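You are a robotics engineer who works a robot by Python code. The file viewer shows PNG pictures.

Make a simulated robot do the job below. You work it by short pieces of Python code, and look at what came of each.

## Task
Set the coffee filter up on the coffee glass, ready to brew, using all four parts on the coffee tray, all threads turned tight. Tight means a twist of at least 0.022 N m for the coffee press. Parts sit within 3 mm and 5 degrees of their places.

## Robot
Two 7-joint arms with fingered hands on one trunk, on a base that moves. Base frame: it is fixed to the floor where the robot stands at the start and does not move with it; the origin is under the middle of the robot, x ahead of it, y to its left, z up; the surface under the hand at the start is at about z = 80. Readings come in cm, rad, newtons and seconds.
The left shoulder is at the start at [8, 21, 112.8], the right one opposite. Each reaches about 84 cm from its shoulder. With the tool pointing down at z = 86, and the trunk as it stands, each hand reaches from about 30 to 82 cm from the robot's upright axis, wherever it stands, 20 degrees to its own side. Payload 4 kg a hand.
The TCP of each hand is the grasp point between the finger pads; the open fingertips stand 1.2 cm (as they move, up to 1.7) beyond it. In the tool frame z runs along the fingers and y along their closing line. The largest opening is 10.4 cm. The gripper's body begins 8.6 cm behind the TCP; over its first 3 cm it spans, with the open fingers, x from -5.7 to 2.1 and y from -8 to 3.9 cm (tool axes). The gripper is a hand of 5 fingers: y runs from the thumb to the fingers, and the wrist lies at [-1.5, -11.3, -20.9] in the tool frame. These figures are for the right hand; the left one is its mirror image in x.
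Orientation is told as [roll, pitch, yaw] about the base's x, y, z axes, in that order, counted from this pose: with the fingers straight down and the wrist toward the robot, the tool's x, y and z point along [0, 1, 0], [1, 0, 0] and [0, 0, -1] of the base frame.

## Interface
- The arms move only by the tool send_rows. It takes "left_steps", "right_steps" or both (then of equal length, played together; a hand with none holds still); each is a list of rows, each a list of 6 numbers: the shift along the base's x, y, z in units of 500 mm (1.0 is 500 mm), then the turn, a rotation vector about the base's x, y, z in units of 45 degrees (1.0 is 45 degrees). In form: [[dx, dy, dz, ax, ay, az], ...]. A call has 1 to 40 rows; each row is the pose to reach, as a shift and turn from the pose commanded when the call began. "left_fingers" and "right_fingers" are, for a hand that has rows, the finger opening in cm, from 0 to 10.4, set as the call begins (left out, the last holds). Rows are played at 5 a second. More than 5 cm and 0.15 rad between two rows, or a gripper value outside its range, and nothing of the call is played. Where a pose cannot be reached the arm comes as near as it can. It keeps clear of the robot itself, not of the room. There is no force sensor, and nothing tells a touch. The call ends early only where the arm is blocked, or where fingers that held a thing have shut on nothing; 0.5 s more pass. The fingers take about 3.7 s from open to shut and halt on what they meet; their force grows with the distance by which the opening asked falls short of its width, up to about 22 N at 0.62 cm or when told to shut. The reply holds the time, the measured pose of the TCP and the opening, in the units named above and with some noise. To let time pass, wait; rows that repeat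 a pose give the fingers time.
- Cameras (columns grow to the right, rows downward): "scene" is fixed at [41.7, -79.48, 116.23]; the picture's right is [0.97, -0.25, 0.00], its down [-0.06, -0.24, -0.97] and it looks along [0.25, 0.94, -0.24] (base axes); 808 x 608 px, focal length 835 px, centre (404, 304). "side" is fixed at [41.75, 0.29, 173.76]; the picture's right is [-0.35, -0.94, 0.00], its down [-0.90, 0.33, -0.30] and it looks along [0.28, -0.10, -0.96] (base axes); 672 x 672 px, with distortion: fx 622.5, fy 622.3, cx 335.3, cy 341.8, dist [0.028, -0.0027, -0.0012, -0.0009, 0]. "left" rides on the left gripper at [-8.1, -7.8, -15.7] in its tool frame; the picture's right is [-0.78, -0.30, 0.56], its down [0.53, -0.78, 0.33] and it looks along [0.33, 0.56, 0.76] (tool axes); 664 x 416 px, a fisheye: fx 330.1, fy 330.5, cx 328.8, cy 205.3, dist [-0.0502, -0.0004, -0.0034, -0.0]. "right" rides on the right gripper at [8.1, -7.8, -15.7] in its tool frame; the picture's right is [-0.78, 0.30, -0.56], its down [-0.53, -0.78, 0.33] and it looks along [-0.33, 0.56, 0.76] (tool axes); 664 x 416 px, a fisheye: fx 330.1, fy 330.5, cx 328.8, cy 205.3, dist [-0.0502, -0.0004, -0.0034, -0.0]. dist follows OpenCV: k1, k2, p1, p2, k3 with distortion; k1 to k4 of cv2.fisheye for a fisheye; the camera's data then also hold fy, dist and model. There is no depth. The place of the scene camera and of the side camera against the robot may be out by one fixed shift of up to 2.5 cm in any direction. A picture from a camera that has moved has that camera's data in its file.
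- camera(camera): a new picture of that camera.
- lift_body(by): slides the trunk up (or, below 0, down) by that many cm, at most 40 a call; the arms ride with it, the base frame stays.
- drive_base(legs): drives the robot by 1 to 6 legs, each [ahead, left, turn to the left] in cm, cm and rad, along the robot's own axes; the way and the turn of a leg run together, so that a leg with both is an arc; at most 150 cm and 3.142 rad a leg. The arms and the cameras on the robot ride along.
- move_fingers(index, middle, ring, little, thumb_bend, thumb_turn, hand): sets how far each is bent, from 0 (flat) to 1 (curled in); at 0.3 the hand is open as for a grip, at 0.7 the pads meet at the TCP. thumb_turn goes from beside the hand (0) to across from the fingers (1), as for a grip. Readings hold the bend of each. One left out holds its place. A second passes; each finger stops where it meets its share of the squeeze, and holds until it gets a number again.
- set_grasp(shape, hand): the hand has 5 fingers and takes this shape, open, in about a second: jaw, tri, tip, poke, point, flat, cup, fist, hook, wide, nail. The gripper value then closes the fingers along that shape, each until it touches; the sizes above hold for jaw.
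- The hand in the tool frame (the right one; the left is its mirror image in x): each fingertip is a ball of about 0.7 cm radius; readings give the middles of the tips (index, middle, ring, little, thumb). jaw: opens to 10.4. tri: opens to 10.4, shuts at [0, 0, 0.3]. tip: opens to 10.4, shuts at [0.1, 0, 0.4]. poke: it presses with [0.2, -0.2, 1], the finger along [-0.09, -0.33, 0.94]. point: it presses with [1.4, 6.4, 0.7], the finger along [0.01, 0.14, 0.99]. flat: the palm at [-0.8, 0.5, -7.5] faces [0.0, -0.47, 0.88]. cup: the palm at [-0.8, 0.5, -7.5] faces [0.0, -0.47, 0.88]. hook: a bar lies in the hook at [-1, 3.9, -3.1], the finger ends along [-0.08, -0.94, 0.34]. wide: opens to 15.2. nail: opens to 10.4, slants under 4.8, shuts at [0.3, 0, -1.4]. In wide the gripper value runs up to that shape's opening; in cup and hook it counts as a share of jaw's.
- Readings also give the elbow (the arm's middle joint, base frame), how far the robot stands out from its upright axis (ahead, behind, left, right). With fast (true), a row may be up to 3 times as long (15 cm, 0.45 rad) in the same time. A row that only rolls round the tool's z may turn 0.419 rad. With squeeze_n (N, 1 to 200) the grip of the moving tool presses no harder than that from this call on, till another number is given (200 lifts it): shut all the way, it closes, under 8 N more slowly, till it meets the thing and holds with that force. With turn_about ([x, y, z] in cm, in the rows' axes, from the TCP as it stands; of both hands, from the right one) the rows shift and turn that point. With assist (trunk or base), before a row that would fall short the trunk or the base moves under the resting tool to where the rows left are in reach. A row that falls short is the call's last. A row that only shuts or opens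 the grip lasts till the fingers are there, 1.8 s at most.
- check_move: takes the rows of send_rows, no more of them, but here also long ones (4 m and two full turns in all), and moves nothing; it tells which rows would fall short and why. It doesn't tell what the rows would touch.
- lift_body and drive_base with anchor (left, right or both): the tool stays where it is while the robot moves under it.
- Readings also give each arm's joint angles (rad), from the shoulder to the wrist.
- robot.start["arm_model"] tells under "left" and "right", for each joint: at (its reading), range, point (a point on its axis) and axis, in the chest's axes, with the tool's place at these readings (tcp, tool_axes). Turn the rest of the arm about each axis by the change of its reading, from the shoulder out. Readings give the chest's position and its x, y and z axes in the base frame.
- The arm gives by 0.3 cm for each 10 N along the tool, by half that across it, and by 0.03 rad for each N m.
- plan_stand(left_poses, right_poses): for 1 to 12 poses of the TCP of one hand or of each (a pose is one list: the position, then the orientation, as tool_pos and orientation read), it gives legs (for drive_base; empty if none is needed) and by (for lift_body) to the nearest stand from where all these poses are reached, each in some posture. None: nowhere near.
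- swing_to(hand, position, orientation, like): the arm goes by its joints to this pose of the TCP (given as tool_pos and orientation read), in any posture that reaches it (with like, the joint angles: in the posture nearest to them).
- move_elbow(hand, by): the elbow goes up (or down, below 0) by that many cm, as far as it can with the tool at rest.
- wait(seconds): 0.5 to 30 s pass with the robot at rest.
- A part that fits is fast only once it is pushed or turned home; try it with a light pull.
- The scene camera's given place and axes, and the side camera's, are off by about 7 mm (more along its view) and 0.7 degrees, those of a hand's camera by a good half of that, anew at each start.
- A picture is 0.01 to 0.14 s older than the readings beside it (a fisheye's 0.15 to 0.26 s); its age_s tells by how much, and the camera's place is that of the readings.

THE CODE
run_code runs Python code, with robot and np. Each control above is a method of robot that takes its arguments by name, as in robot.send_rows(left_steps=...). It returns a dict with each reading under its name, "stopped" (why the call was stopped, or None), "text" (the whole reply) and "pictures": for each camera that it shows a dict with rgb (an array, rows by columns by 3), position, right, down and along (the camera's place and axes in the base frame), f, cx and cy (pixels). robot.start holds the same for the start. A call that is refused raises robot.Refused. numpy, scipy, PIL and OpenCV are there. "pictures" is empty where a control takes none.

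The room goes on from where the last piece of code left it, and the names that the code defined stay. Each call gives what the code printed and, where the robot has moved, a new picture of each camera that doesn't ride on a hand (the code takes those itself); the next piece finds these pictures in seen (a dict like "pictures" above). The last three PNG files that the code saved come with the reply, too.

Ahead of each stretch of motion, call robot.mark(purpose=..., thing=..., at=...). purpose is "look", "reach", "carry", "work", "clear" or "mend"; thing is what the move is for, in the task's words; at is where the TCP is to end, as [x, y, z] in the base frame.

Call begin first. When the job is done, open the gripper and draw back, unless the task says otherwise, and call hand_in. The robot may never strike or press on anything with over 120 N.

Request:
begin()

```text
The code runs in /workdir/runs/start0.
time_s: 0.0
left_tool_pos: [52.48, 22.38, 114.46]
left_orientation: [0.0, 0.001, -0.002]
left_finger_gap: 10.35
left_shape: jaw
left_bend: [0.3, 0.3, 0.3, 0.3, 0.3, 0.97]
left_fingertips: [[-0.62, 5.72, 0.26], [1.07, 5.93, 0.43], [2.85, 5.98, -0.11], [4.25, 5.66, -1.93], [0.01, -5.89, 0.14]]
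left_joint angles: [0.62, 1.576, -0.632, 1.553, 0.991, -2.014, 0.552]
left_elbow: [31.77, 39.22, 111.3]
right_tool_pos: [46.64, -28.74, 112.46]
right_orientation: [0.0, 0.0, 0.0]
right_finger_gap: 10.41
right_shape: jaw
right_bend: [0.3, 0.3, 0.3, 0.3, 0.3, 0.97]
right_fingertips: [[0.61, 5.75, 0.29], [-1.17, 5.94, 0.36], [-2.74, 5.91, -0.02], [-4.36, 5.7, -1.85], [-0.01, -5.96, 0.18]]
right_joint angles: [0.913, 1.504, -0.613, 1.758, 1.176, -2.014, 0.524]
right_elbow: [25.16, -45.31, 109.19]
trunk travel left (down, up): [-50.3, 33.7]
robot x, y, heading: [0.14, 0.09, 0.002]
stands out: [60.1, 27.0, 47.0, 52.9]
chest position: [0.32, 0.03, 112.72]
chest axes: [[1.0, 0.0, -0.0028], [0.0, 1.0, 0.0002], [0.0028, -0.0002, 1.0]]
at 0 s; pictures: scene, side
```

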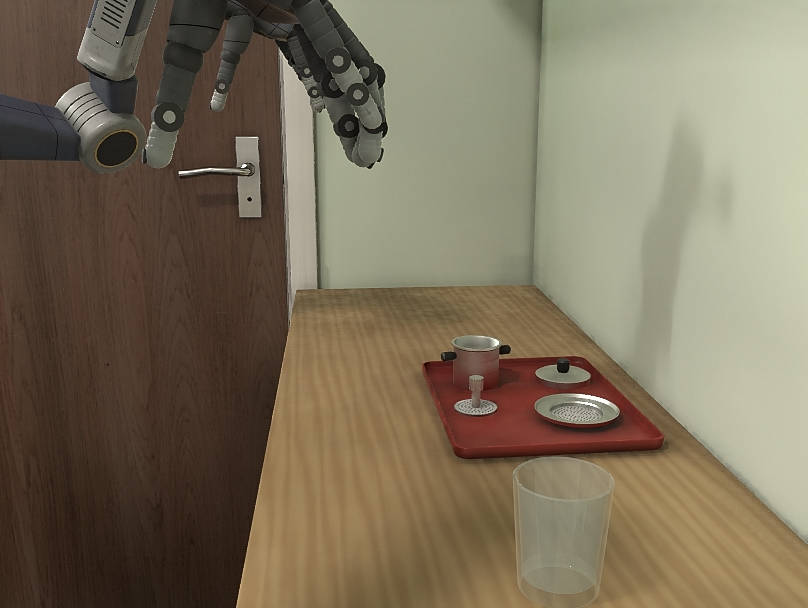

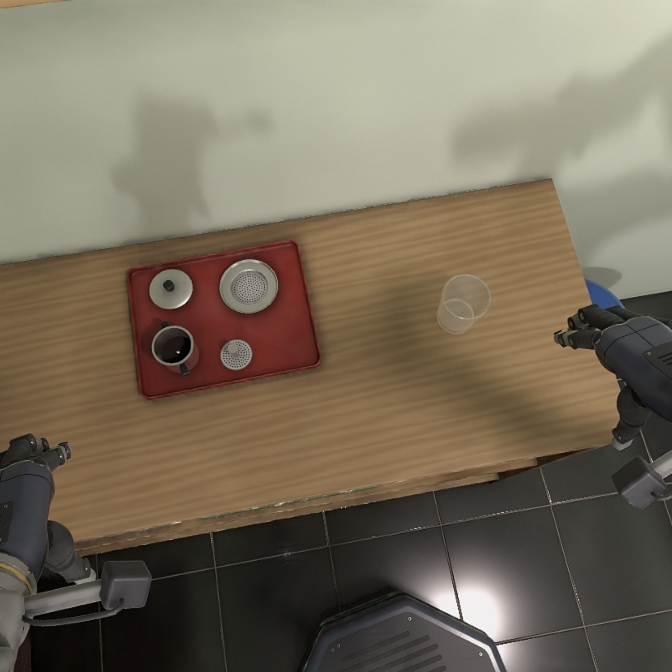

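```python
import cv2, json
from PIL import Image
print(robot.start.keys())
for k,v in robot.start.items():
    if k not in ('pictures',): print(k, v)
P=robot.start['pictures']
for k,v in P.items():
    print(k,{a:b for a,b in v.items() if a!='rgb'})
def crop(img,x0,y0,x1,y1,s,name):
    c=img[y0:y1,x0:x1]
    c=cv2.resize(c,None,fx=s,fy=s,interpolation=cv2.INTER_CUBIC)
    Image.fromarray(c).save(name)
crop(P['scene']['rgb'],410,320,680,470,5,'a.png')
crop(P['side']['rgb'],115,230,335,410,6,'b.png')
```

```text
dict_keys(['stopped', 'text', 'time_s', 'left_tool_pos', 'left_orientation', 'left_finger_gap', 'left_shape', 'left_bend', 'left_fingertips', 'left_joint angles', 'left_elbow', 'right_tool_pos', 'right_orientation', 'right_finger_gap', 'right_shape', 'right_bend', 'right_fingertips', 'right_joint angles', 'right_elbow', 'trunk travel left (down, up)', 'robot x, y, heading', 'stands out', 'chest position', 'chest axes', 'pictures', 'arm_model'])
stopped None
text time_s: 0.0
left_tool_pos: [52.48, 22.38, 114.46]
left_orientation: [0.0, 0.001, -0.002]
left_finger_gap: 10.35
left_shape: jaw
left_bend: [0.3, 0.3, 0.3, 0.3, 0.3, 0.97]
left_fingertips: [[-0.62, 5.72, 0.26], [1.07, 5.93, 0.43], [2.85, 5.98, -0.11], [4.25, 5.66, -1.93], [0.01, -5.89, 0.14]]
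left_joint angles: [0.62, 1.576, -0.632, 1.553, 0.991, -2.014, 0.552]
left_elbow: [31.77, 39.22, 111.3]
right_tool_pos: [46.64, -28.74, 112.46]
right_orientation: [0.0, 0.0, 0.0]
right_finger_gap: 10.41
right_shape: jaw
right_bend: [0.3, 0.3, 0.3, 0.3, 0.3, 0.97]
right_fingertips: [[0.61, 5.75, 0.29], [-1.17, 5.94, 0.36], [-2.74, 5.91, -0.02], [-4.36, 5.7, -1.85], [-0.01, -5.96, 0.18]]
right_joint angles: [0.913, 1.504, -0.613, 1.758, 1.176, -2.014, 0.524]
right_elbow: [25.16, -45.31, 109.19]
trunk travel left (down, up): [-50.3, 33.7]
robot x, y, heading: [0.14, 0.09, 0.002]
stands out: [60.1, 27.0, 47.0, 52.9]
chest position: [0.32, 0.03, 112.72]
chest axes: [[1.0, 0.0, -0.0028], [0.0, 1.0, 0.0002], [0.0028, -0.0002, 1.0]]
time_s 0.0
left_tool_pos [52.48, 22.38, 114.46]
left_orientation [0.0, 0.001, -0.002]
left_finger_gap 10.35
left_shape jaw
left_bend [0.3, 0.3, 0.3, 0.3, 0.3, 0.97]
left_fingertips [[-0.62, 5.72, 0.26], [1.07, 5.93, 0.43], [2.85, 5.98, -0.11], [4.25, 5.66, -1.93], [0.01, -5.89, 0.14]]
left_joint angles [0.62, 1.576, -0.632, 1.553, 0.991, -2.014, 0.552]
left_elbow [31.77, 39.22, 111.3]
right_tool_pos [46.64, -28.74, 112.46]
right_orientation [0.0, 0.0, 0.0]
right_finger_gap 10.41
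right_shape jaw
right_bend [0.3, 0.3, 0.3, 0.3, 0.3, 0.97]
right_fingertips [[0.61, 5.75, 0.29], [-1.17, 5.94, 0.36], [-2.74, 5.91, -0.02], [-4.36, 5.7, -1.85], [-0.01, -5.96, 0.18]]
right_joint angles [0.913, 1.504, -0.613, 1.758, 1.176, -2.014, 0.524]
right_elbow [25.16, -45.31, 109.19]
trunk travel left (down, up) [-50.3, 33.7]
robot x, y, heading [0.14, 0.09, 0.002]
stands out [60.1, 27.0, 47.0, 52.9]
chest position [0.32, 0.03, 112.72]
chest axes [[1.0, 0.0, -0.0028], [0.0, 1.0, 0.0002], [0.0028, -0.0002, 1.0]]
arm_model {'left': {'at': [0.61977, 1.57621, -0.63268, 1.55264, 0.99187, -2.01463, 0.5517], 'range': [[-1.8675, 1.8675], [-1.15192, 2.16421], [-2.56563, 2.56563], [0.03491, 2.56563], [-2.86234, 2.86234], [-2.00713, 2.00713], [-3.00197, 3.00197]], 'point': [[7.67, 21.03, 7.03], [7.69, 21.03, 0.03], [15.01, 26.26, 0.09], [31.43, 39.42, -1.36], [33.2, 33.7, 6.4], [40.39, 24.05, 22.88], [44.62, 24.05, 17.3]], 'axis': [[-0.0028, 0.0002, 1.0], [0.5809, -0.814, 0.0018], [-0.8139, -0.5809, -0.0075], [0.4727, -0.6547, -0.5898], [-0.3524, 0.4729, -0.8075], [-0.4174, -0.8518, -0.3167], [-0.6051, 0.0005, 0.7962]], 'slides': [False, False, False, False, False, False, False], 'tcp': [51.82, 22.54, 2.0], 'tool_axes': [[0.0002, 1.0, -0.0005], [1.0, -0.0002, 0.0041], [0.0041, -0.0005, -1.0]]}, 'right': {'at': [0.91193, 1.50482, -0.61296, 1.75807, 1.17635, -2.01394, 0.52308], 'range': [[-1.8675, 1.8675], [-1.15192, 2.16421], [-2.56563, 2.56563], [0.03491, 2.56563], [-2.86234, 2.86234], [-2.00713, 2.00713], [-3.00197, 3.00197]], 'point': [[7.67, -20.97, 7.04], [7.69, -20.97, 0.04], [13.19, -28.07, -0.54], [25.05, -45.26, -3.52], [27.15, -39.5, 4.12], [34.57, -30.29, 20.75], [38.81, -30.29, 15.18]], 'axis': [[0.0028, -0.0002, -1.0], [-0.7907, -0.6122, -0.002], [0.611, -0.789, -0.0641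], [-0.6251, -0.5306, 0.5725], [0.3635, 0.4512, 0.815], [0.3974, -0.8664, 0.3024], [0.6054, -0.0001, -0.796]], 'slides': [False, False, False, False, False, False, False], 'tcp': [46.01, -28.79, -0.12], 'tool_axes': [[0.0003, 1.0, 0.0], [1.0, -0.0003, 0.0044], [0.0044, 0.0, -1.0]]}}
scene {'position': array([ 41.7 , -79.48, 116.23]), 'right': array([ 0.967 , -0.2549,  0.    ]), 'down': array([-0.0622, -0.2361, -0.9697]), 'along': array([ 0.2472,  0.9377, -0.2442]), 'f': 835.2, 'cx': 404.0, 'cy': 304.0, 'age_s': 0.09}
right {'position': array([ 38.88, -20.68, 128.14]), 'right': array([ 0.2968, -0.7756,  0.5571]), 'down': array([-0.7761, -0.5358, -0.3324]), 'along': array([ 0.5564, -0.3338, -0.7609]), 'f': 330.1, 'cx': 328.8, 'cy': 205.3, 'fy': 330.5, 'dist': array([-0.0502, -0.0004, -0.0034, -0.    ]), 'model': 'fisheye', 'age_s': 0.168}
left {'position': array([ 44.76,  14.36, 130.21]), 'right': array([-0.2963, -0.775 , -0.5581]), 'down': array([-0.777 ,  0.5354, -0.3309]), 'along': array([ 0.5553,  0.3357, -0.7609]), 'f': 330.1, 'cx': 328.8, 'cy': 205.3, 'fy': 330.5, 'dist': array([-0.0502, -0.0004, -0.0034, -0.    ]), 'model': 'fisheye', 'age_s': 0.165}
side {'position': array([ 41.75,   0.29, 173.76]), 'right': array([-0.3487, -0.9372,  0.    ]), 'down': array([-0.8954,  0.3331, -0.2954]), 'along': array([ 0.2768, -0.103 , -0.9554]), 'f': 622.5, 'cx': 335.3, 'cy': 341.8, 'fy': 622.3, 'dist': array([ 0.028 , -0.0027, -0.0012, -0.0009,  0.    ]), 'model': 'radial', 'age_s': 0.099}
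at 0 s; pictures: a.png, b.png
```

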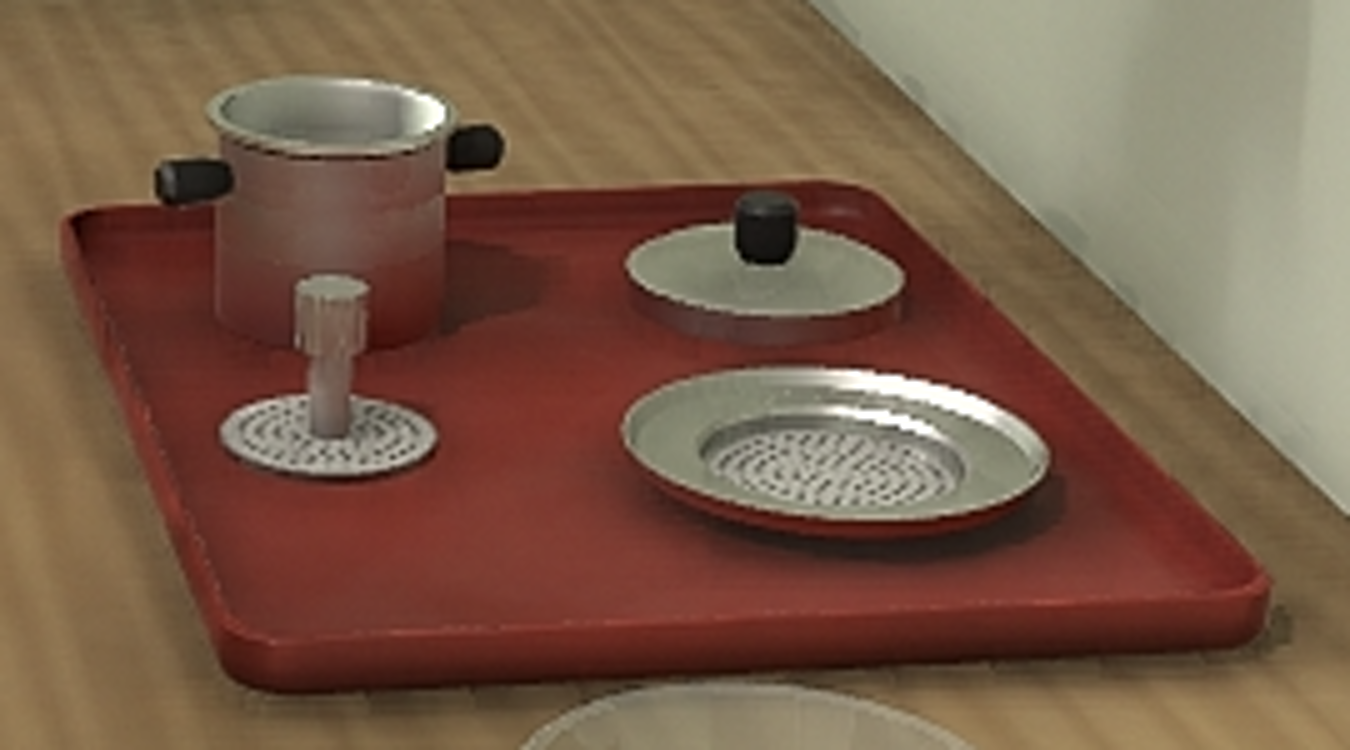

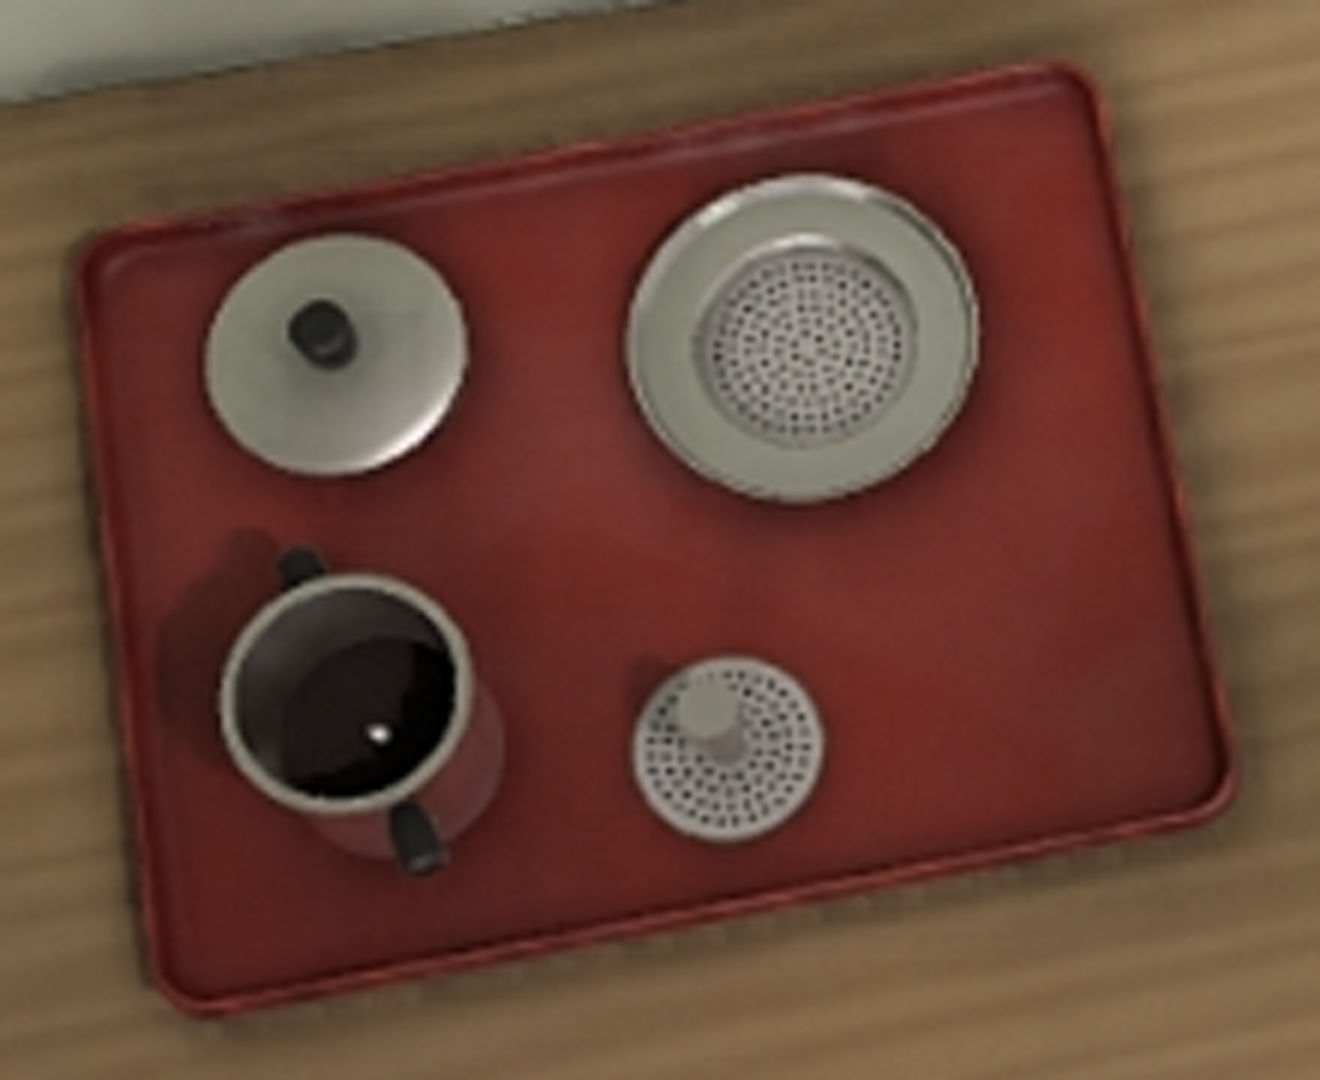

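```python
def up(img,s,name):
    Image.fromarray(cv2.resize(img,None,fx=s,fy=s,interpolation=cv2.INTER_CUBIC)).save(name)
up(P['left']['rgb'],2,'a.png'); up(P['right']['rgb'],2,'b.png')
a=cv2.resize(P['scene']['rgb'][440:608,490:640],None,fx=5,fy=5,interpolation=cv2.INTER_CUBIC)
b=cv2.resize(P['side']['rgb'][262:346,425:505],None,fx=10,fy=10,interpolation=cv2.INTER_CUBIC)
Image.fromarray(np.hstack([a,b])).save('c.png')
```

```text
at 0 s; pictures: a.png, b.png, c.png
```

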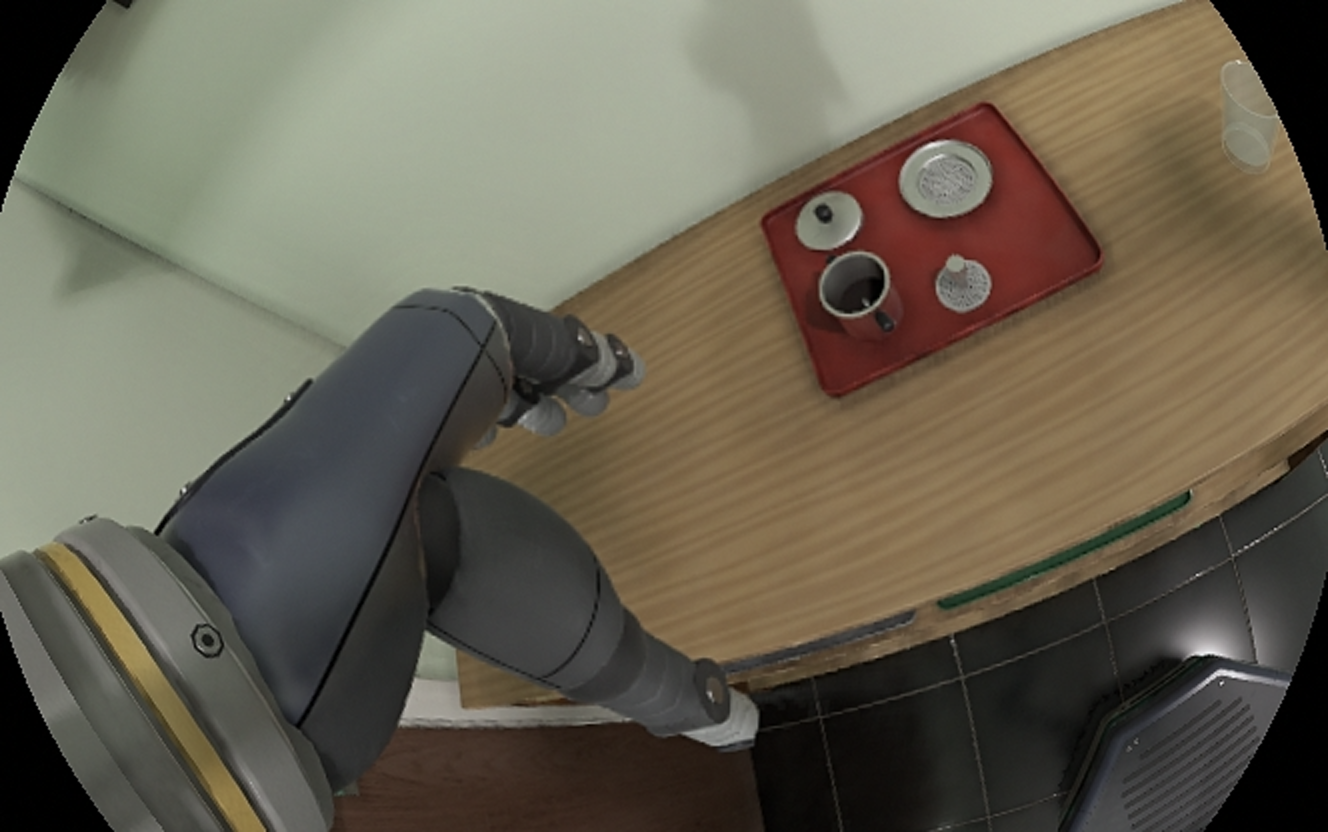

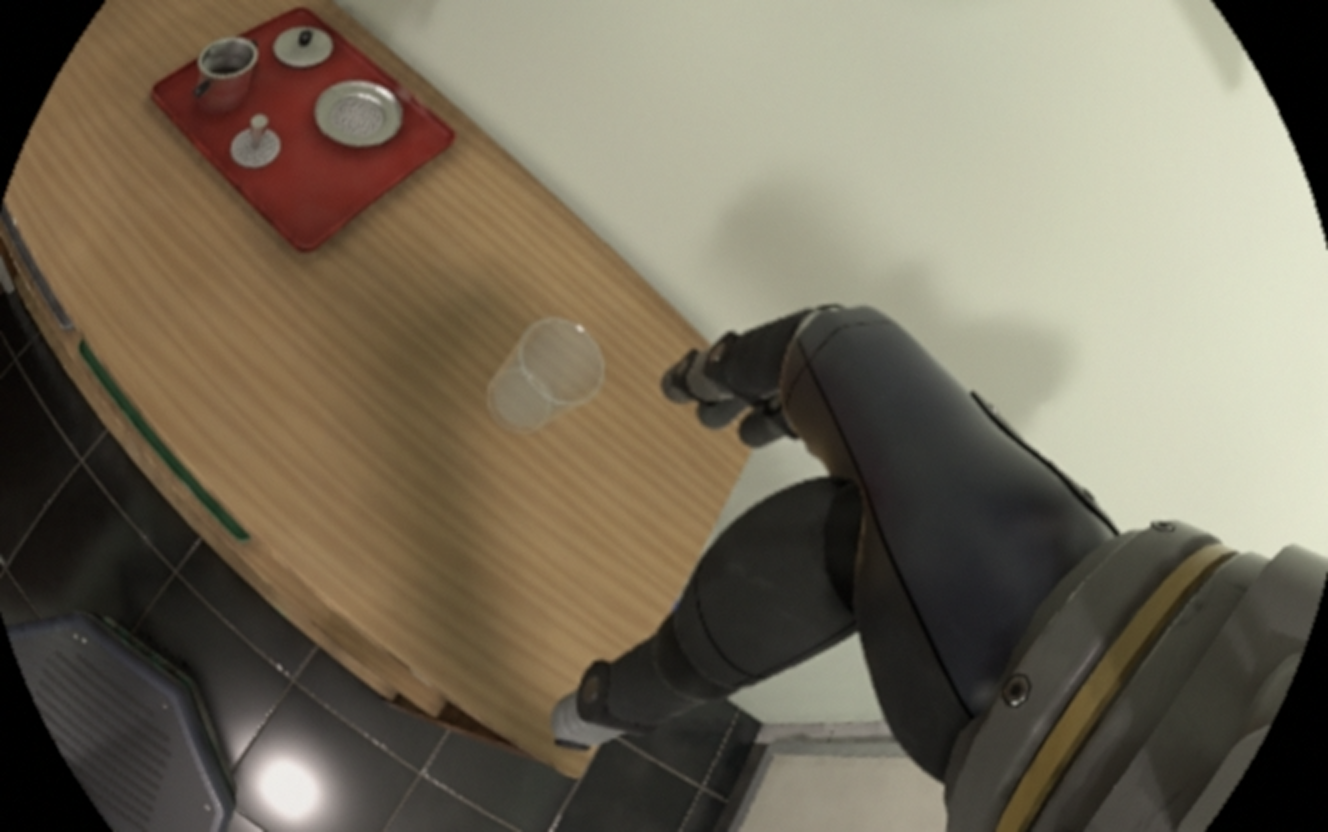

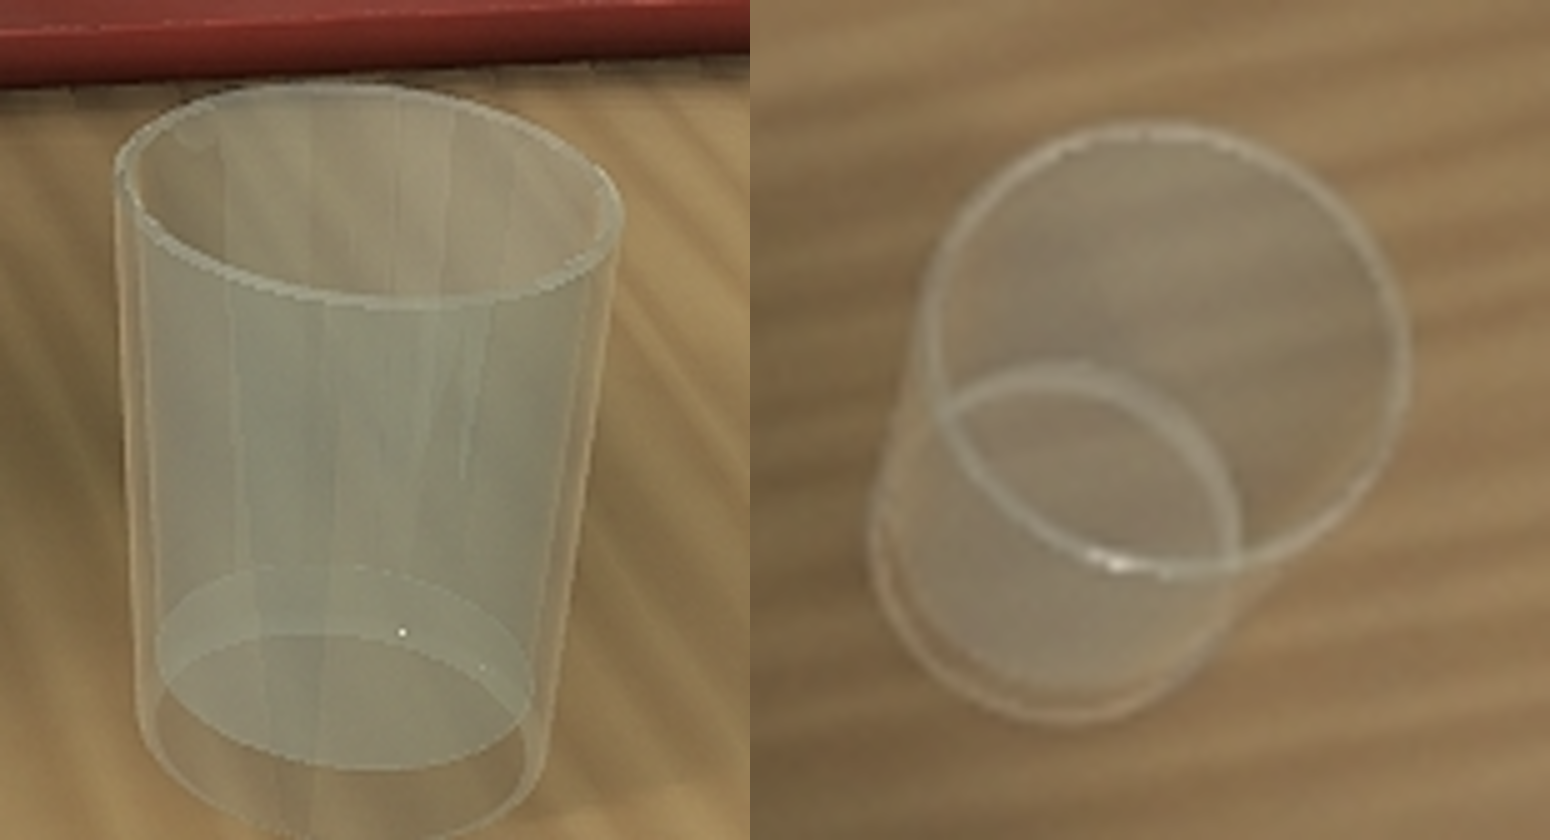

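```python
from scipy.spatial.transform import Rotation as Rot
from scipy.optimize import least_squares
np.set_printoptions(precision=3,suppress=True,linewidth=150)
def camR(c):
    R=np.array([c['right'],c['down'],c['along']],float).T
    u,_,vt=np.linalg.svd(R); return u@vt
def proj(c,X):
    X=np.atleast_2d(np.array(X,float)); q=(X-np.array(c['position']))@camR(c)
    m=c.get('model'); fx=c['f']; fy=c.get('fy',fx)
    if m=='fisheye':
        r=np.hypot(q[:,0],q[:,1])+1e-12; th=np.arctan2(r,q[:,2]); k=c['dist']
        td=th*(1+k[0]*th**2+k[1]*th**4+k[2]*th**6+k[3]*th**8)
        x=td*q[:,0]/r; y=td*q[:,1]/r
    else:
        x=q[:,0]/q[:,2]; y=q[:,1]/q[:,2]
        if m=='radial':
            k1,k2,p1,p2,k3=c['dist']; r2=x*x+y*y; d=1+k1*r2+k2*r2**2+k3*r2**3
            x,y=x*d+2*p1*x*y+p2*(r2+2*x*x), y*d+p1*(r2+2*y*y)+2*p2*x*y
    return np.c_[fx*x+c['cx'],fy*y+c['cy']]
def ray(c,uv):
    uv=np.atleast_2d(np.array(uv,float)); m=c.get('model'); fx=c['f']; fy=c.get('fy',fx)
    K=np.array([[fx,0,c['cx']],[0,fy,c['cy']],[0,0,1]])
    if m=='fisheye':
        x=(uv[:,0]-c['cx'])/fx; y=(uv[:,1]-c['cy'])/fy; td=np.hypot(x,y)+1e-12; th=td.copy(); k=c['dist']
        for _ in range(30): th=td/(1+k[0]*th**2+k[1]*th**4+k[2]*th**6+k[3]*th**8)
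        q=np.c_[np.sin(th)*x/td,np.sin(th)*y/td,np.cos(th)]
    else:
        n=cv2.undistortPoints(uv.reshape(-1,1,2),K,np.array(c['dist']) if m=='radial' else None).reshape(-1,2)
        q=np.c_[n,np.ones(len(n))]
    d=q@camR(c).T
    return d/np.linalg.norm(d,axis=1,keepdims=True)
def onz(c,uv,z):
    d=ray(c,uv); p=np.array(c['position']); return p+d*((z-p[2])/d[:,2:3])
def tri(obs):
    A=np.zeros((3,3)); b=np.zeros(3)
    for c,uv in obs:
        d=ray(c,uv)[0]; M=np.eye(3)-np.outer(d,d); A+=M; b+=M@np.array(c['position'])
    X=np.linalg.solve(A,b)
    return X,[ (proj(c,X)[0]-uv).round(1) for c,uv in obs]
def shot(name,n=6):
    rs=[robot.camera(camera=name) for _ in range(n)]
    cs=[r['pictures'][name] for r in rs]
    c=dict(cs[-1]); c['rgb']=np.mean([x['rgb'].astype(np.float32) for x in cs],0).round().astype(np.uint8)
    for k in ('position','right','down','along'): c[k]=np.mean([x[k] for x in cs],0)
    c['r']={k:v for k,v in rs[-1].items() if k!='pictures'}
    c['name']=name
    c['possd']=np.std([x['position'] for x in cs],0)
    return c
S0={k:shot(k) for k in ('scene','side','left','right')}
print(S0['left']['r'], S0['left']['possd'], S0['left']['position'])
sc=lambda x,y:(410+x/5,320+y/5)
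sd=lambda x,y:(115+x/6,230+y/6)
h=lambda x,y:(x/2,y/2)
F={'lidknob':dict(scene=sc(765,203),side=sd(317,328),left=h(823,211),right=h(306,35)),
'pressknob':dict(scene=sc(332,289),side=sd(707,708),left=h(955,263),right=h(259,122)),
'pressdisc':dict(scene=sc(330,434),side=sd(728,749),left=h(963,286),right=h(255,147)),
'chrim':dict(scene=sc(331,114),side=sd(346,693),left=h(854,284),right=h(228,59)),
'plate':dict(scene=sc(836,445),side=sd(802,337),left=h(945,178),right=h(358,113)),
'lid':dict(scene=sc(765,270),side=sd(335,354),left=h(829,221),right=h(303,46)),
'glass':dict(scene=(490+369/5,440+196/5),side=(425+(1168-750)/10,262+350/10),right=h(561,362)),
}
for k,o in F.items():
    print(k,*tri([(S0[n],uv) for n,uv in o.items()]))
    if 'left' in o: print('   hands',*tri([(S0[n],o[n]) for n in ('left','right')]))
    print('   fixed',*tri([(S0[n],o[n]) for n in ('scene','side')]))
```

```text
{'stopped': None, 'text': 'taken', 'taken': ''} [0. 0. 0.] [ 44.76  14.36 130.21]
lidknob [86.16  11.527 83.41 ] [array([-0.6,  4. ]), array([ 0.7, -2.7]), array([3.6, 1.8]), array([-0.6, -4.7])]
   hands [88.024 11.852 81.416] [array([1.5, 2.8]), array([ 2. , -2.1])]
   fixed [85.924 11.632 83.799] [array([-2.5,  0.9]), array([-0.1, -2.1])]
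pressknob [72.502  5.217 84.579] [array([-0.2,  3.6]), array([-0.1, -3.2]), array([4.3, 2.3]), array([-1.2, -4.5])]
   hands [73.812  5.335 82.828] [array([1.4, 2.8]), array([ 2. , -2.2])]
   fixed [72.219  5.27  84.917] [array([-2.6,  0.8]), array([-0.2, -2.1])]
pressdisc [72.49   5.249 81.056] [array([-0.6,  3.6]), array([-0.2, -3.3]), array([3.8, 1.7]), array([-1.4, -4. ])]
   hands [73.798  5.378 79.166] [array([1. , 2.2]), array([ 1.5, -1.7])]
   fixed [72.216  5.291 81.402] [array([-2.9,  0.9]), array([-0.3, -2.3])]
chrim [75.363 13.211 86.073] [array([0.4, 4. ]), array([ 0.5, -3. ]), array([4.5, 2.1]), array([-1.4, -5. ])]
   hands [77.082 13.668 83.918] [array([1.5, 2.9]), array([ 2. , -2.1])]
   fixed [75.056 13.297 86.505] [array([-2.1,  0.7]), array([-0.2, -1.8])]
plate [82.382 -0.096 81.806] [array([-1.5,  3.8]), array([-0.2, -3.2]), array([3.8, 2. ]), array([-0.4, -4.3])]
   hands [83.877 -0.129 80.093] [array([1.5, 2.8]), array([ 2. , -2.2])]
   fixed [82.136 -0.071 82.13 ] [array([-3.4,  1.2]), array([-0.1, -2.5])]
lid [86.222 11.546 81.667] [array([-0.8,  3.7]), array([ 0.3, -3.1]), array([3.7, 1.8]), array([-0.7, -4.3])]
   hands [88.108 11.901 79.644] [array([1.4, 2.6]), array([ 1.9, -2. ])]
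   fixed [85.958 11.608 82.028] [array([-2.8,  1. ]), array([-0.2, -2.4])]
glass [ 66.268 -29.232  89.238] [array([-6.9,  3.4]), array([ 0. , -2.2]), array([ 0.9, -1.4])]
   fixed [ 66.357 -29.22   89.34 ] [array([-5.7,  1.8]), array([-0.2, -2.9])]
at 0 s; pictures: none, as the robot has not moved
```

```python
a=robot.camera(camera='side')['pictures']['side']['rgb'].astype(int); b=robot.camera(camera='side')['pictures']['side']['rgb'].astype(int)
print('noise',np.std(a-b))
c=S0['side']
print('front edge',onz(c,[(80,540),(300,502),(610,443)],80))
print('back edge',onz(c,[(0,265),(300,219),(552,179)],80))
print('tray',onz(c,[sd(75,245),sd(1090,55),sd(1240,815),sd(160,1025)],81.5))
for z in (10,20,30,40): print('base',z,onz(c,[(322,624),(398,592),(497,645)],z))
print(onz(S0['scene'],[(297,290),(535,286),(238,600)],80))
crop(S0['scene']['rgb'],430,325,530,425,12,'a.png')
crop(S0['scene']['rgb'],525,345,630,440,12,'b.png')
crop(S0['left']['rgb'],375,45,560,205,7,'c.png')
```

```text
noise 1.0831143198126032
front edge [[ 53.845  34.602  80.   ]
 [ 47.777   3.533  80.   ]
 [ 39.739 -42.773  80.   ]]
back edge [[100.08   36.622  80.   ]
 [ 91.169 -11.79   80.   ]
 [ 83.249 -54.604  80.   ]]
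tray [[91.212 17.367 81.5  ]
 [87.117 -9.864 81.5  ]
 [65.596 -6.353 81.5  ]
 [69.909 20.841 81.5  ]]
base 10 [[ 23.665  10.4    10.   ]
 [ 23.886  -9.422  10.   ]
 [  4.928 -27.104  10.   ]]
base 20 [[ 24.769   9.783  20.   ]
 [ 24.977  -8.829  20.   ]
 [  7.176 -25.432  20.   ]]
base 30 [[ 25.873   9.165  30.   ]
 [ 26.068  -8.236  30.   ]
 [  9.425 -23.759  30.   ]]
base 40 [[ 26.978   8.548  40.   ]
 [ 27.158  -7.643  40.   ]
 [ 11.673 -22.086  40.   ]]
[[ 61.466  75.39   80.   ]
 [106.637  67.013  80.   ]
 [ 43.73  -23.725  80.   ]]
at 0 s; pictures: a.png, b.png, c.png
```

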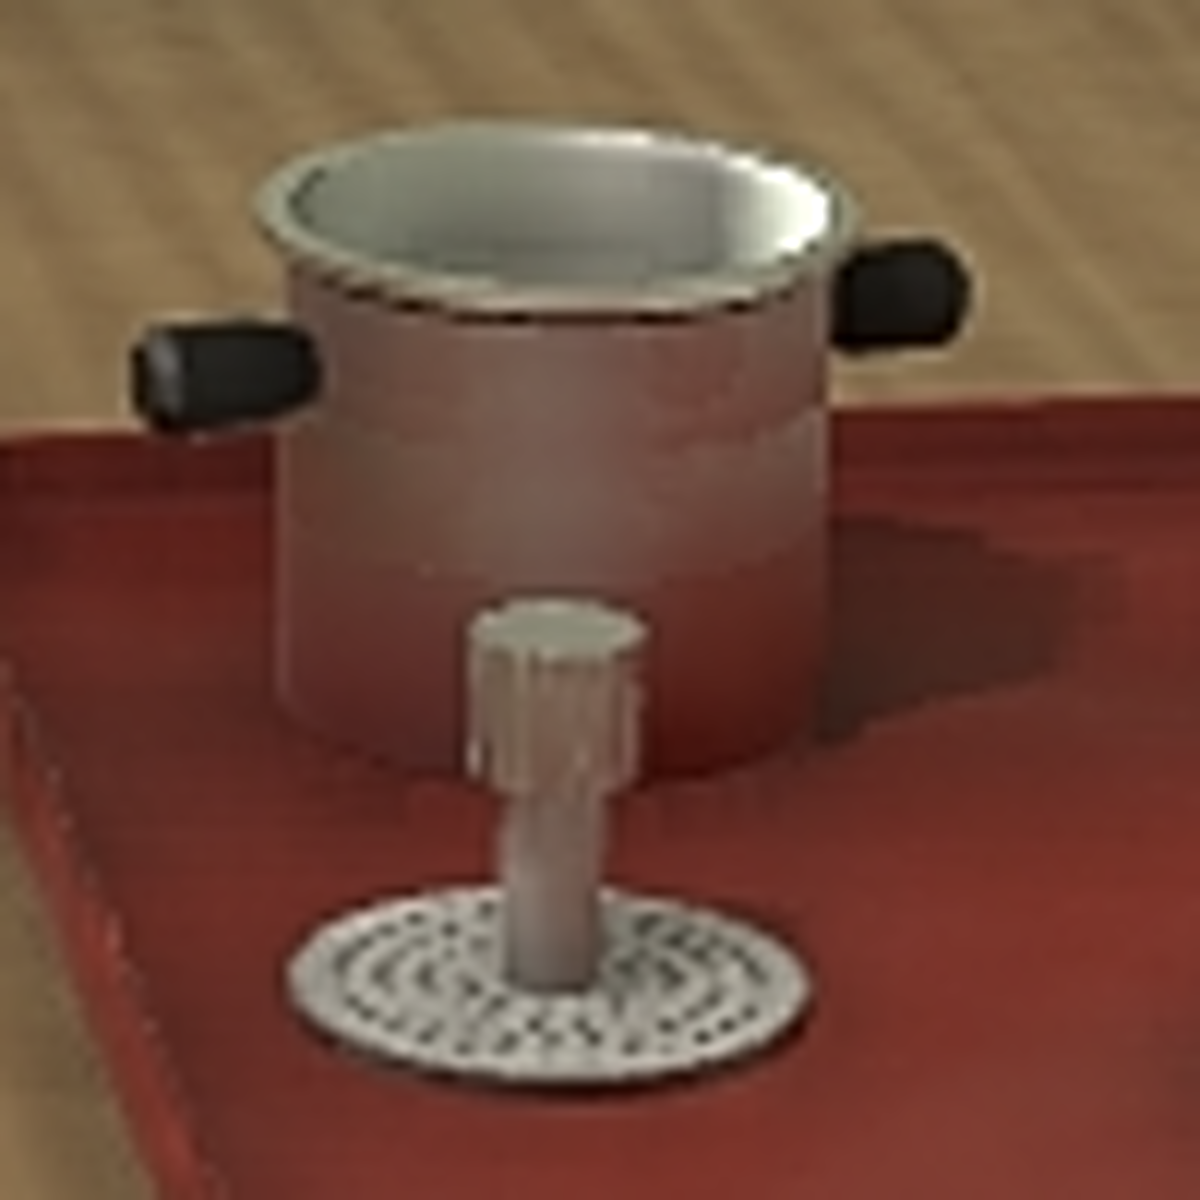

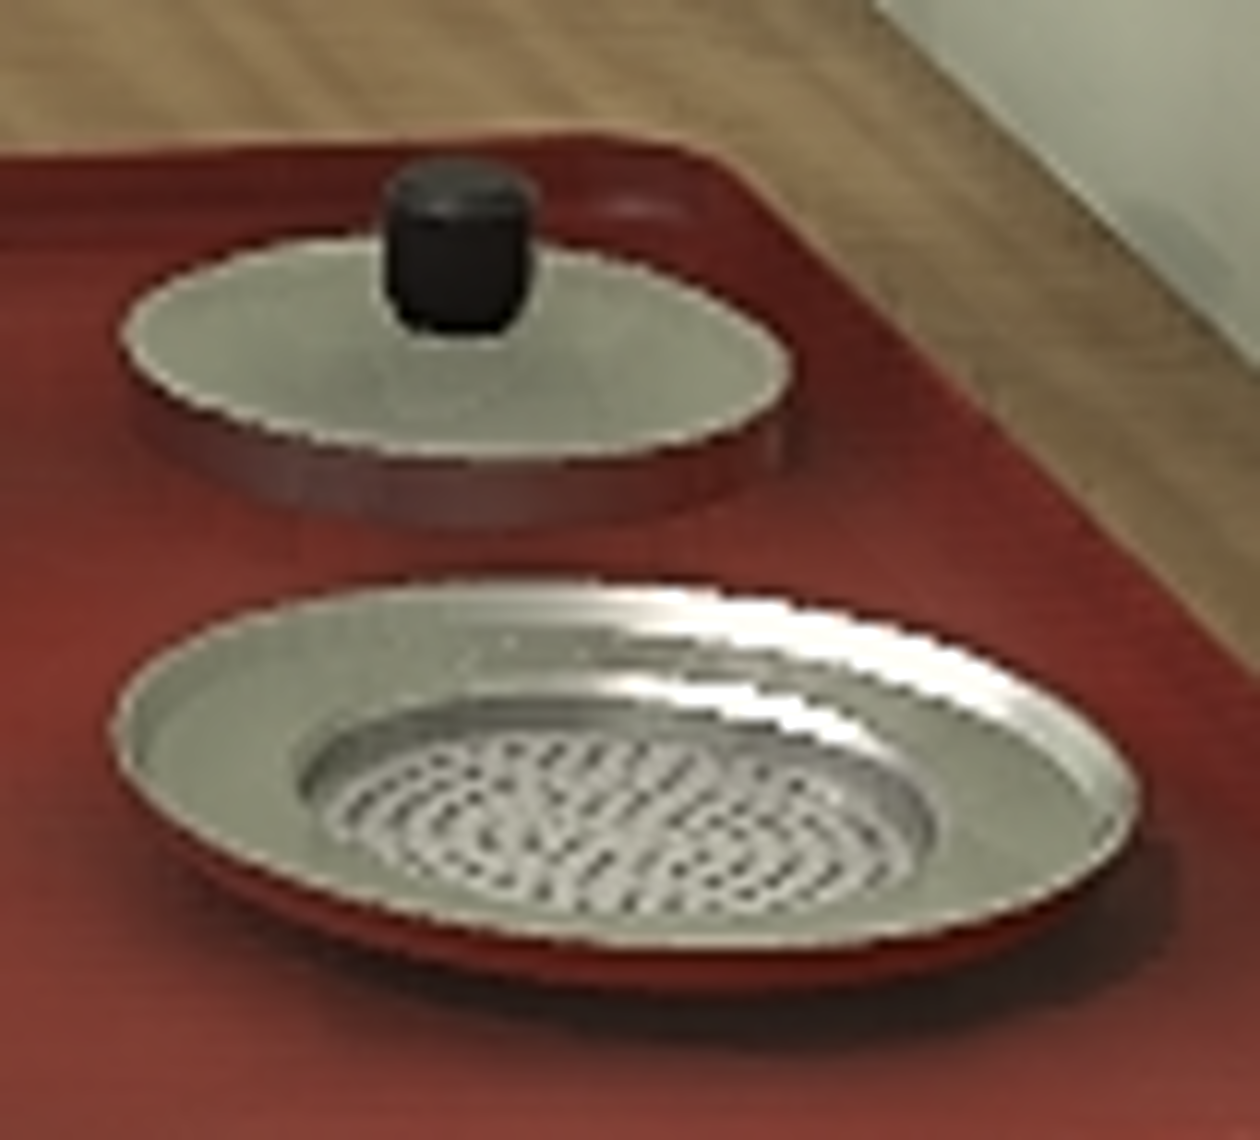

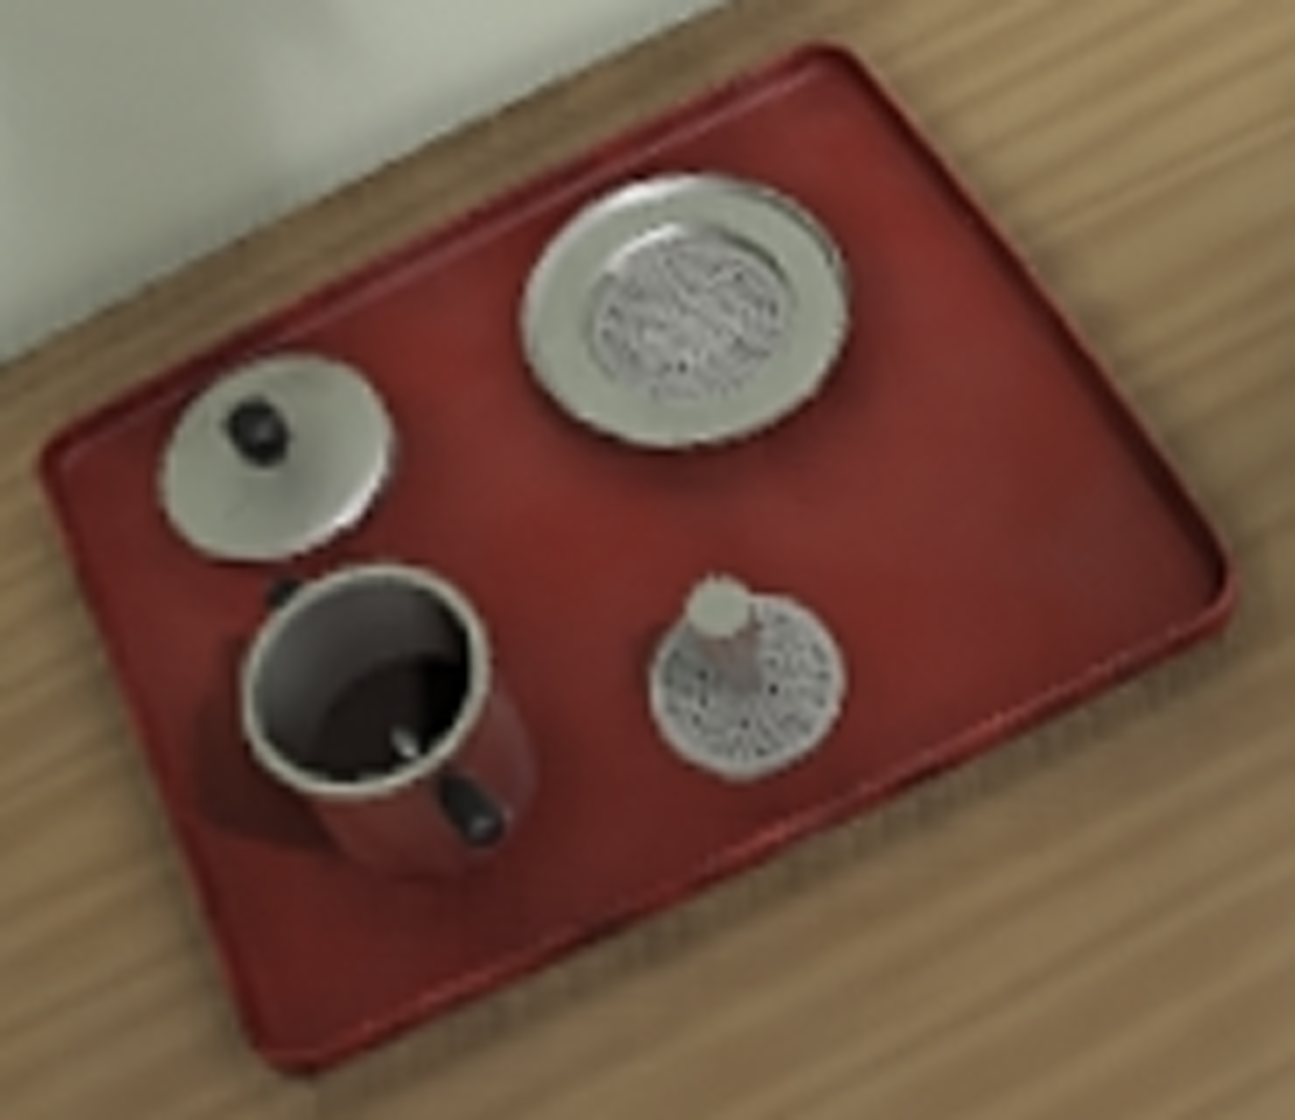

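```python
from scipy.ndimage import map_coordinates, gaussian_filter1d
CORR={k:np.zeros(6) for k in ('scene','side','left','right')}
def cor(c,p=None):
    if p is None: p=CORR[c['name']]
    R=camR(c); R2=R@Rot.from_rotvec(p[3:6]).as_matrix()
    d=dict(c); d['position']=np.array(c['position'])+R@p[:3]; d['right'],d['down'],d['along']=R2.T
    return d
# first: point BA
names=list(F); cams=list(CORR)
X0=np.array([tri([(S0[n],uv) for n,uv in F[k].items()])[0] for k in names])
SIG={'scene':[1.2]*3+[.009]*3,'side':[1.2]*3+[.009]*3,'left':[.3]*3+[.005]*3,'right':[.3]*3+[.005]*3}
def res(x):
    p=x[:24].reshape(4,6); X=x[24:].reshape(-1,3); r=[]
    cc={n:cor(S0[n],p[i]) for i,n in enumerate(cams)}
    for k,Xk in zip(names,X):
        for n,uv in F[k].items(): r+=list((proj(cc[n],Xk)[0]-uv)/0.3)
    for i,n in enumerate(cams): r+=list(p[i]/SIG[n])
    return np.array(r)
s=least_squares(res,np.r_[np.zeros(24),X0.ravel()])
for i,n in enumerate(cams): CORR[n]=s.x[6*i:6*i+6]; print(n,CORR[n])
XP=dict(zip(names,s.x[24:].reshape(-1,3))); print(XP, s.cost)
def circ(C,n=72,a0=0,a1=2*np.pi,Rm=None):
    t=np.linspace(a0,a1,n,endpoint=False); p=np.c_[C[3]*np.cos(t),C[3]*np.sin(t),0*t]
    if Rm is not None: p=p@Rm.T
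    return p+np.array(C[:3])
def edges(c,C,chan=(0,1,0),sign=-1,w=2.0,n=72,thr=4,a0=0,a1=2*np.pi,Rm=None):
    cc=cor(c); img=c['rgb'].astype(float)@np.array(chan,float)
    uv=proj(cc,circ(C,n,a0,a1,Rm)); uv2=proj(cc,circ(C,n,a0+.01,a1+.01,Rm)); tg=uv2-uv
    nr=np.c_[tg[:,1],-tg[:,0]]; nr/=np.linalg.norm(nr,axis=1,keepdims=True)
    ce=proj(cc,C[:3])[0]; nr*=np.sign(np.sum(nr*(uv-ce),1))[:,None]
    ts=np.arange(-w-1,w+1.01,0.1); out=[]
    for p,q in zip(uv,nr):
        pts=p+ts[:,None]*q
        if pts.min()<1 or pts[:,0].max()>img.shape[1]-1 or pts[:,1].max()>img.shape[0]-1: continue
        v=map_coordinates(img,[pts[:,1]-.5,pts[:,0]-.5],order=1)
        g=gaussian_filter1d(v,4,order=1)*10; g=np.abs(g) if sign==0 else g*sign
        g=g[10:-10]; i=np.argmax(g)
        if g[i]>thr and 0<i<len(g)-1: out.append(pts[i+10])
    return np.array(out)
def cres(cc,C,uv,Rm=None):
    # signed pixel distance of uv to the projected circle
    d=ray(cc,uv); p=np.array(cc['position']); c0=np.array(C[:3]); nz=np.array([0,0,1.]) if Rm is None else Rm[:,2]
    X=p+d*(((c0-p)@nz)/(d@nz))[:,None]; v=X-c0; v/=np.linalg.norm(v,axis=1,keepdims=True)
    A=proj(cc,c0+C[3]*v); B=proj(cc,c0+C[3]*v+0.01*np.cross(nz,v)); tg=B-A; tg/=np.linalg.norm(tg,axis=1,keepdims=True)
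    e=uv-A; return e[:,0]*tg[:,1]-e[:,1]*tg[:,0]
def view(c,box,s,circles=(),pts=(),X=(),name=None,gain=1.0):
    x0,y0,x1,y1=box; x0=max(0,int(x0)); y0=max(0,int(y0)); x1=int(x1); y1=int(y1)
    im=c['rgb'][y0:y1,x0:x1]
    if gain!=1: im=(255*(im/255.)**(1/gain)).astype(np.uint8)
    im=cv2.resize(im,None,fx=s,fy=s,interpolation=cv2.INTER_CUBIC); cc=cor(c)
    T=lambda uv:((np.array(uv)-[x0,y0])*s-.5).round().astype(np.int32)
    for C in circles:
        PP=circ(C[:4],Rm=C[4] if len(C)>4 else None)
        for p in T(proj(cc,PP)): cv2.circle(im,tuple(map(int,p)),1,(0,255,255),-1)
    for P_ in pts:
        if len(P_):
            for p in T(P_): cv2.circle(im,tuple(map(int,p)),2,(255,255,0),-1)
    if len(X):
        for p in T(proj(cc,X)): cv2.drawMarker(im,tuple(map(int,p)),(0,255,0),cv2.MARKER_CROSS,12,1)
    if name: Image.fromarray(im).save(name)
    return im
CI={'plate':np.r_[XP['plate'],4.7],'lid':np.r_[XP['lid'],3.5],'chrim':np.r_[XP['chrim'],3.1],'pressdisc':np.r_[XP['pressdisc'],2.5],'glass':np.r_[XP['glass'],3.6]}
OBS=[]
for n in cams:
    for k,C in CI.items():
        if k=='glass' and n=='left': continue
        e=edges(S0[n],C,chan=(0,0,1) if k in('glass',) or (k=='chrim' and n=='scene') else (0,1,0),w=1.5,thr=3)
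        OBS.append((S0[n],k,e))
view(S0['scene'],(420,320,660,520),5,pts=[e for c,k,e in OBS if c['name']=='scene'],name='a.png')
view(S0['side'],(130,240,500,390),4,pts=[e for c,k,e in OBS if c['name']=='side'],name='b.png')
view(S0['right'],(80,0,320,230),5,pts=[e for c,k,e in OBS if c['name']=='right'],name='c.png');
```

```text
scene [ 0.039  0.793  0.1   -0.006  0.009  0.006]
side [-0.457 -0.172  0.243  0.008 -0.     0.001]
left [ 0.234  0.149  0.272 -0.005  0.    -0.   ]
right [ 0.255 -0.154 -0.334  0.005 -0.001  0.004]
{'lidknob': array([87.584, 12.029, 82.012]), 'pressknob': array([73.555,  5.547, 83.301]), 'pressdisc': array([73.548,  5.579, 79.722]), 'chrim': array([76.511, 13.726, 84.793]), 'plate': array([83.642,  0.136, 80.451]), 'lid': array([87.65 , 12.035, 80.218]), 'glass': array([ 67.334, -29.393,  88.084])} 11.18138572944965
at 0 s; pictures: a.png, b.png, c.png
```

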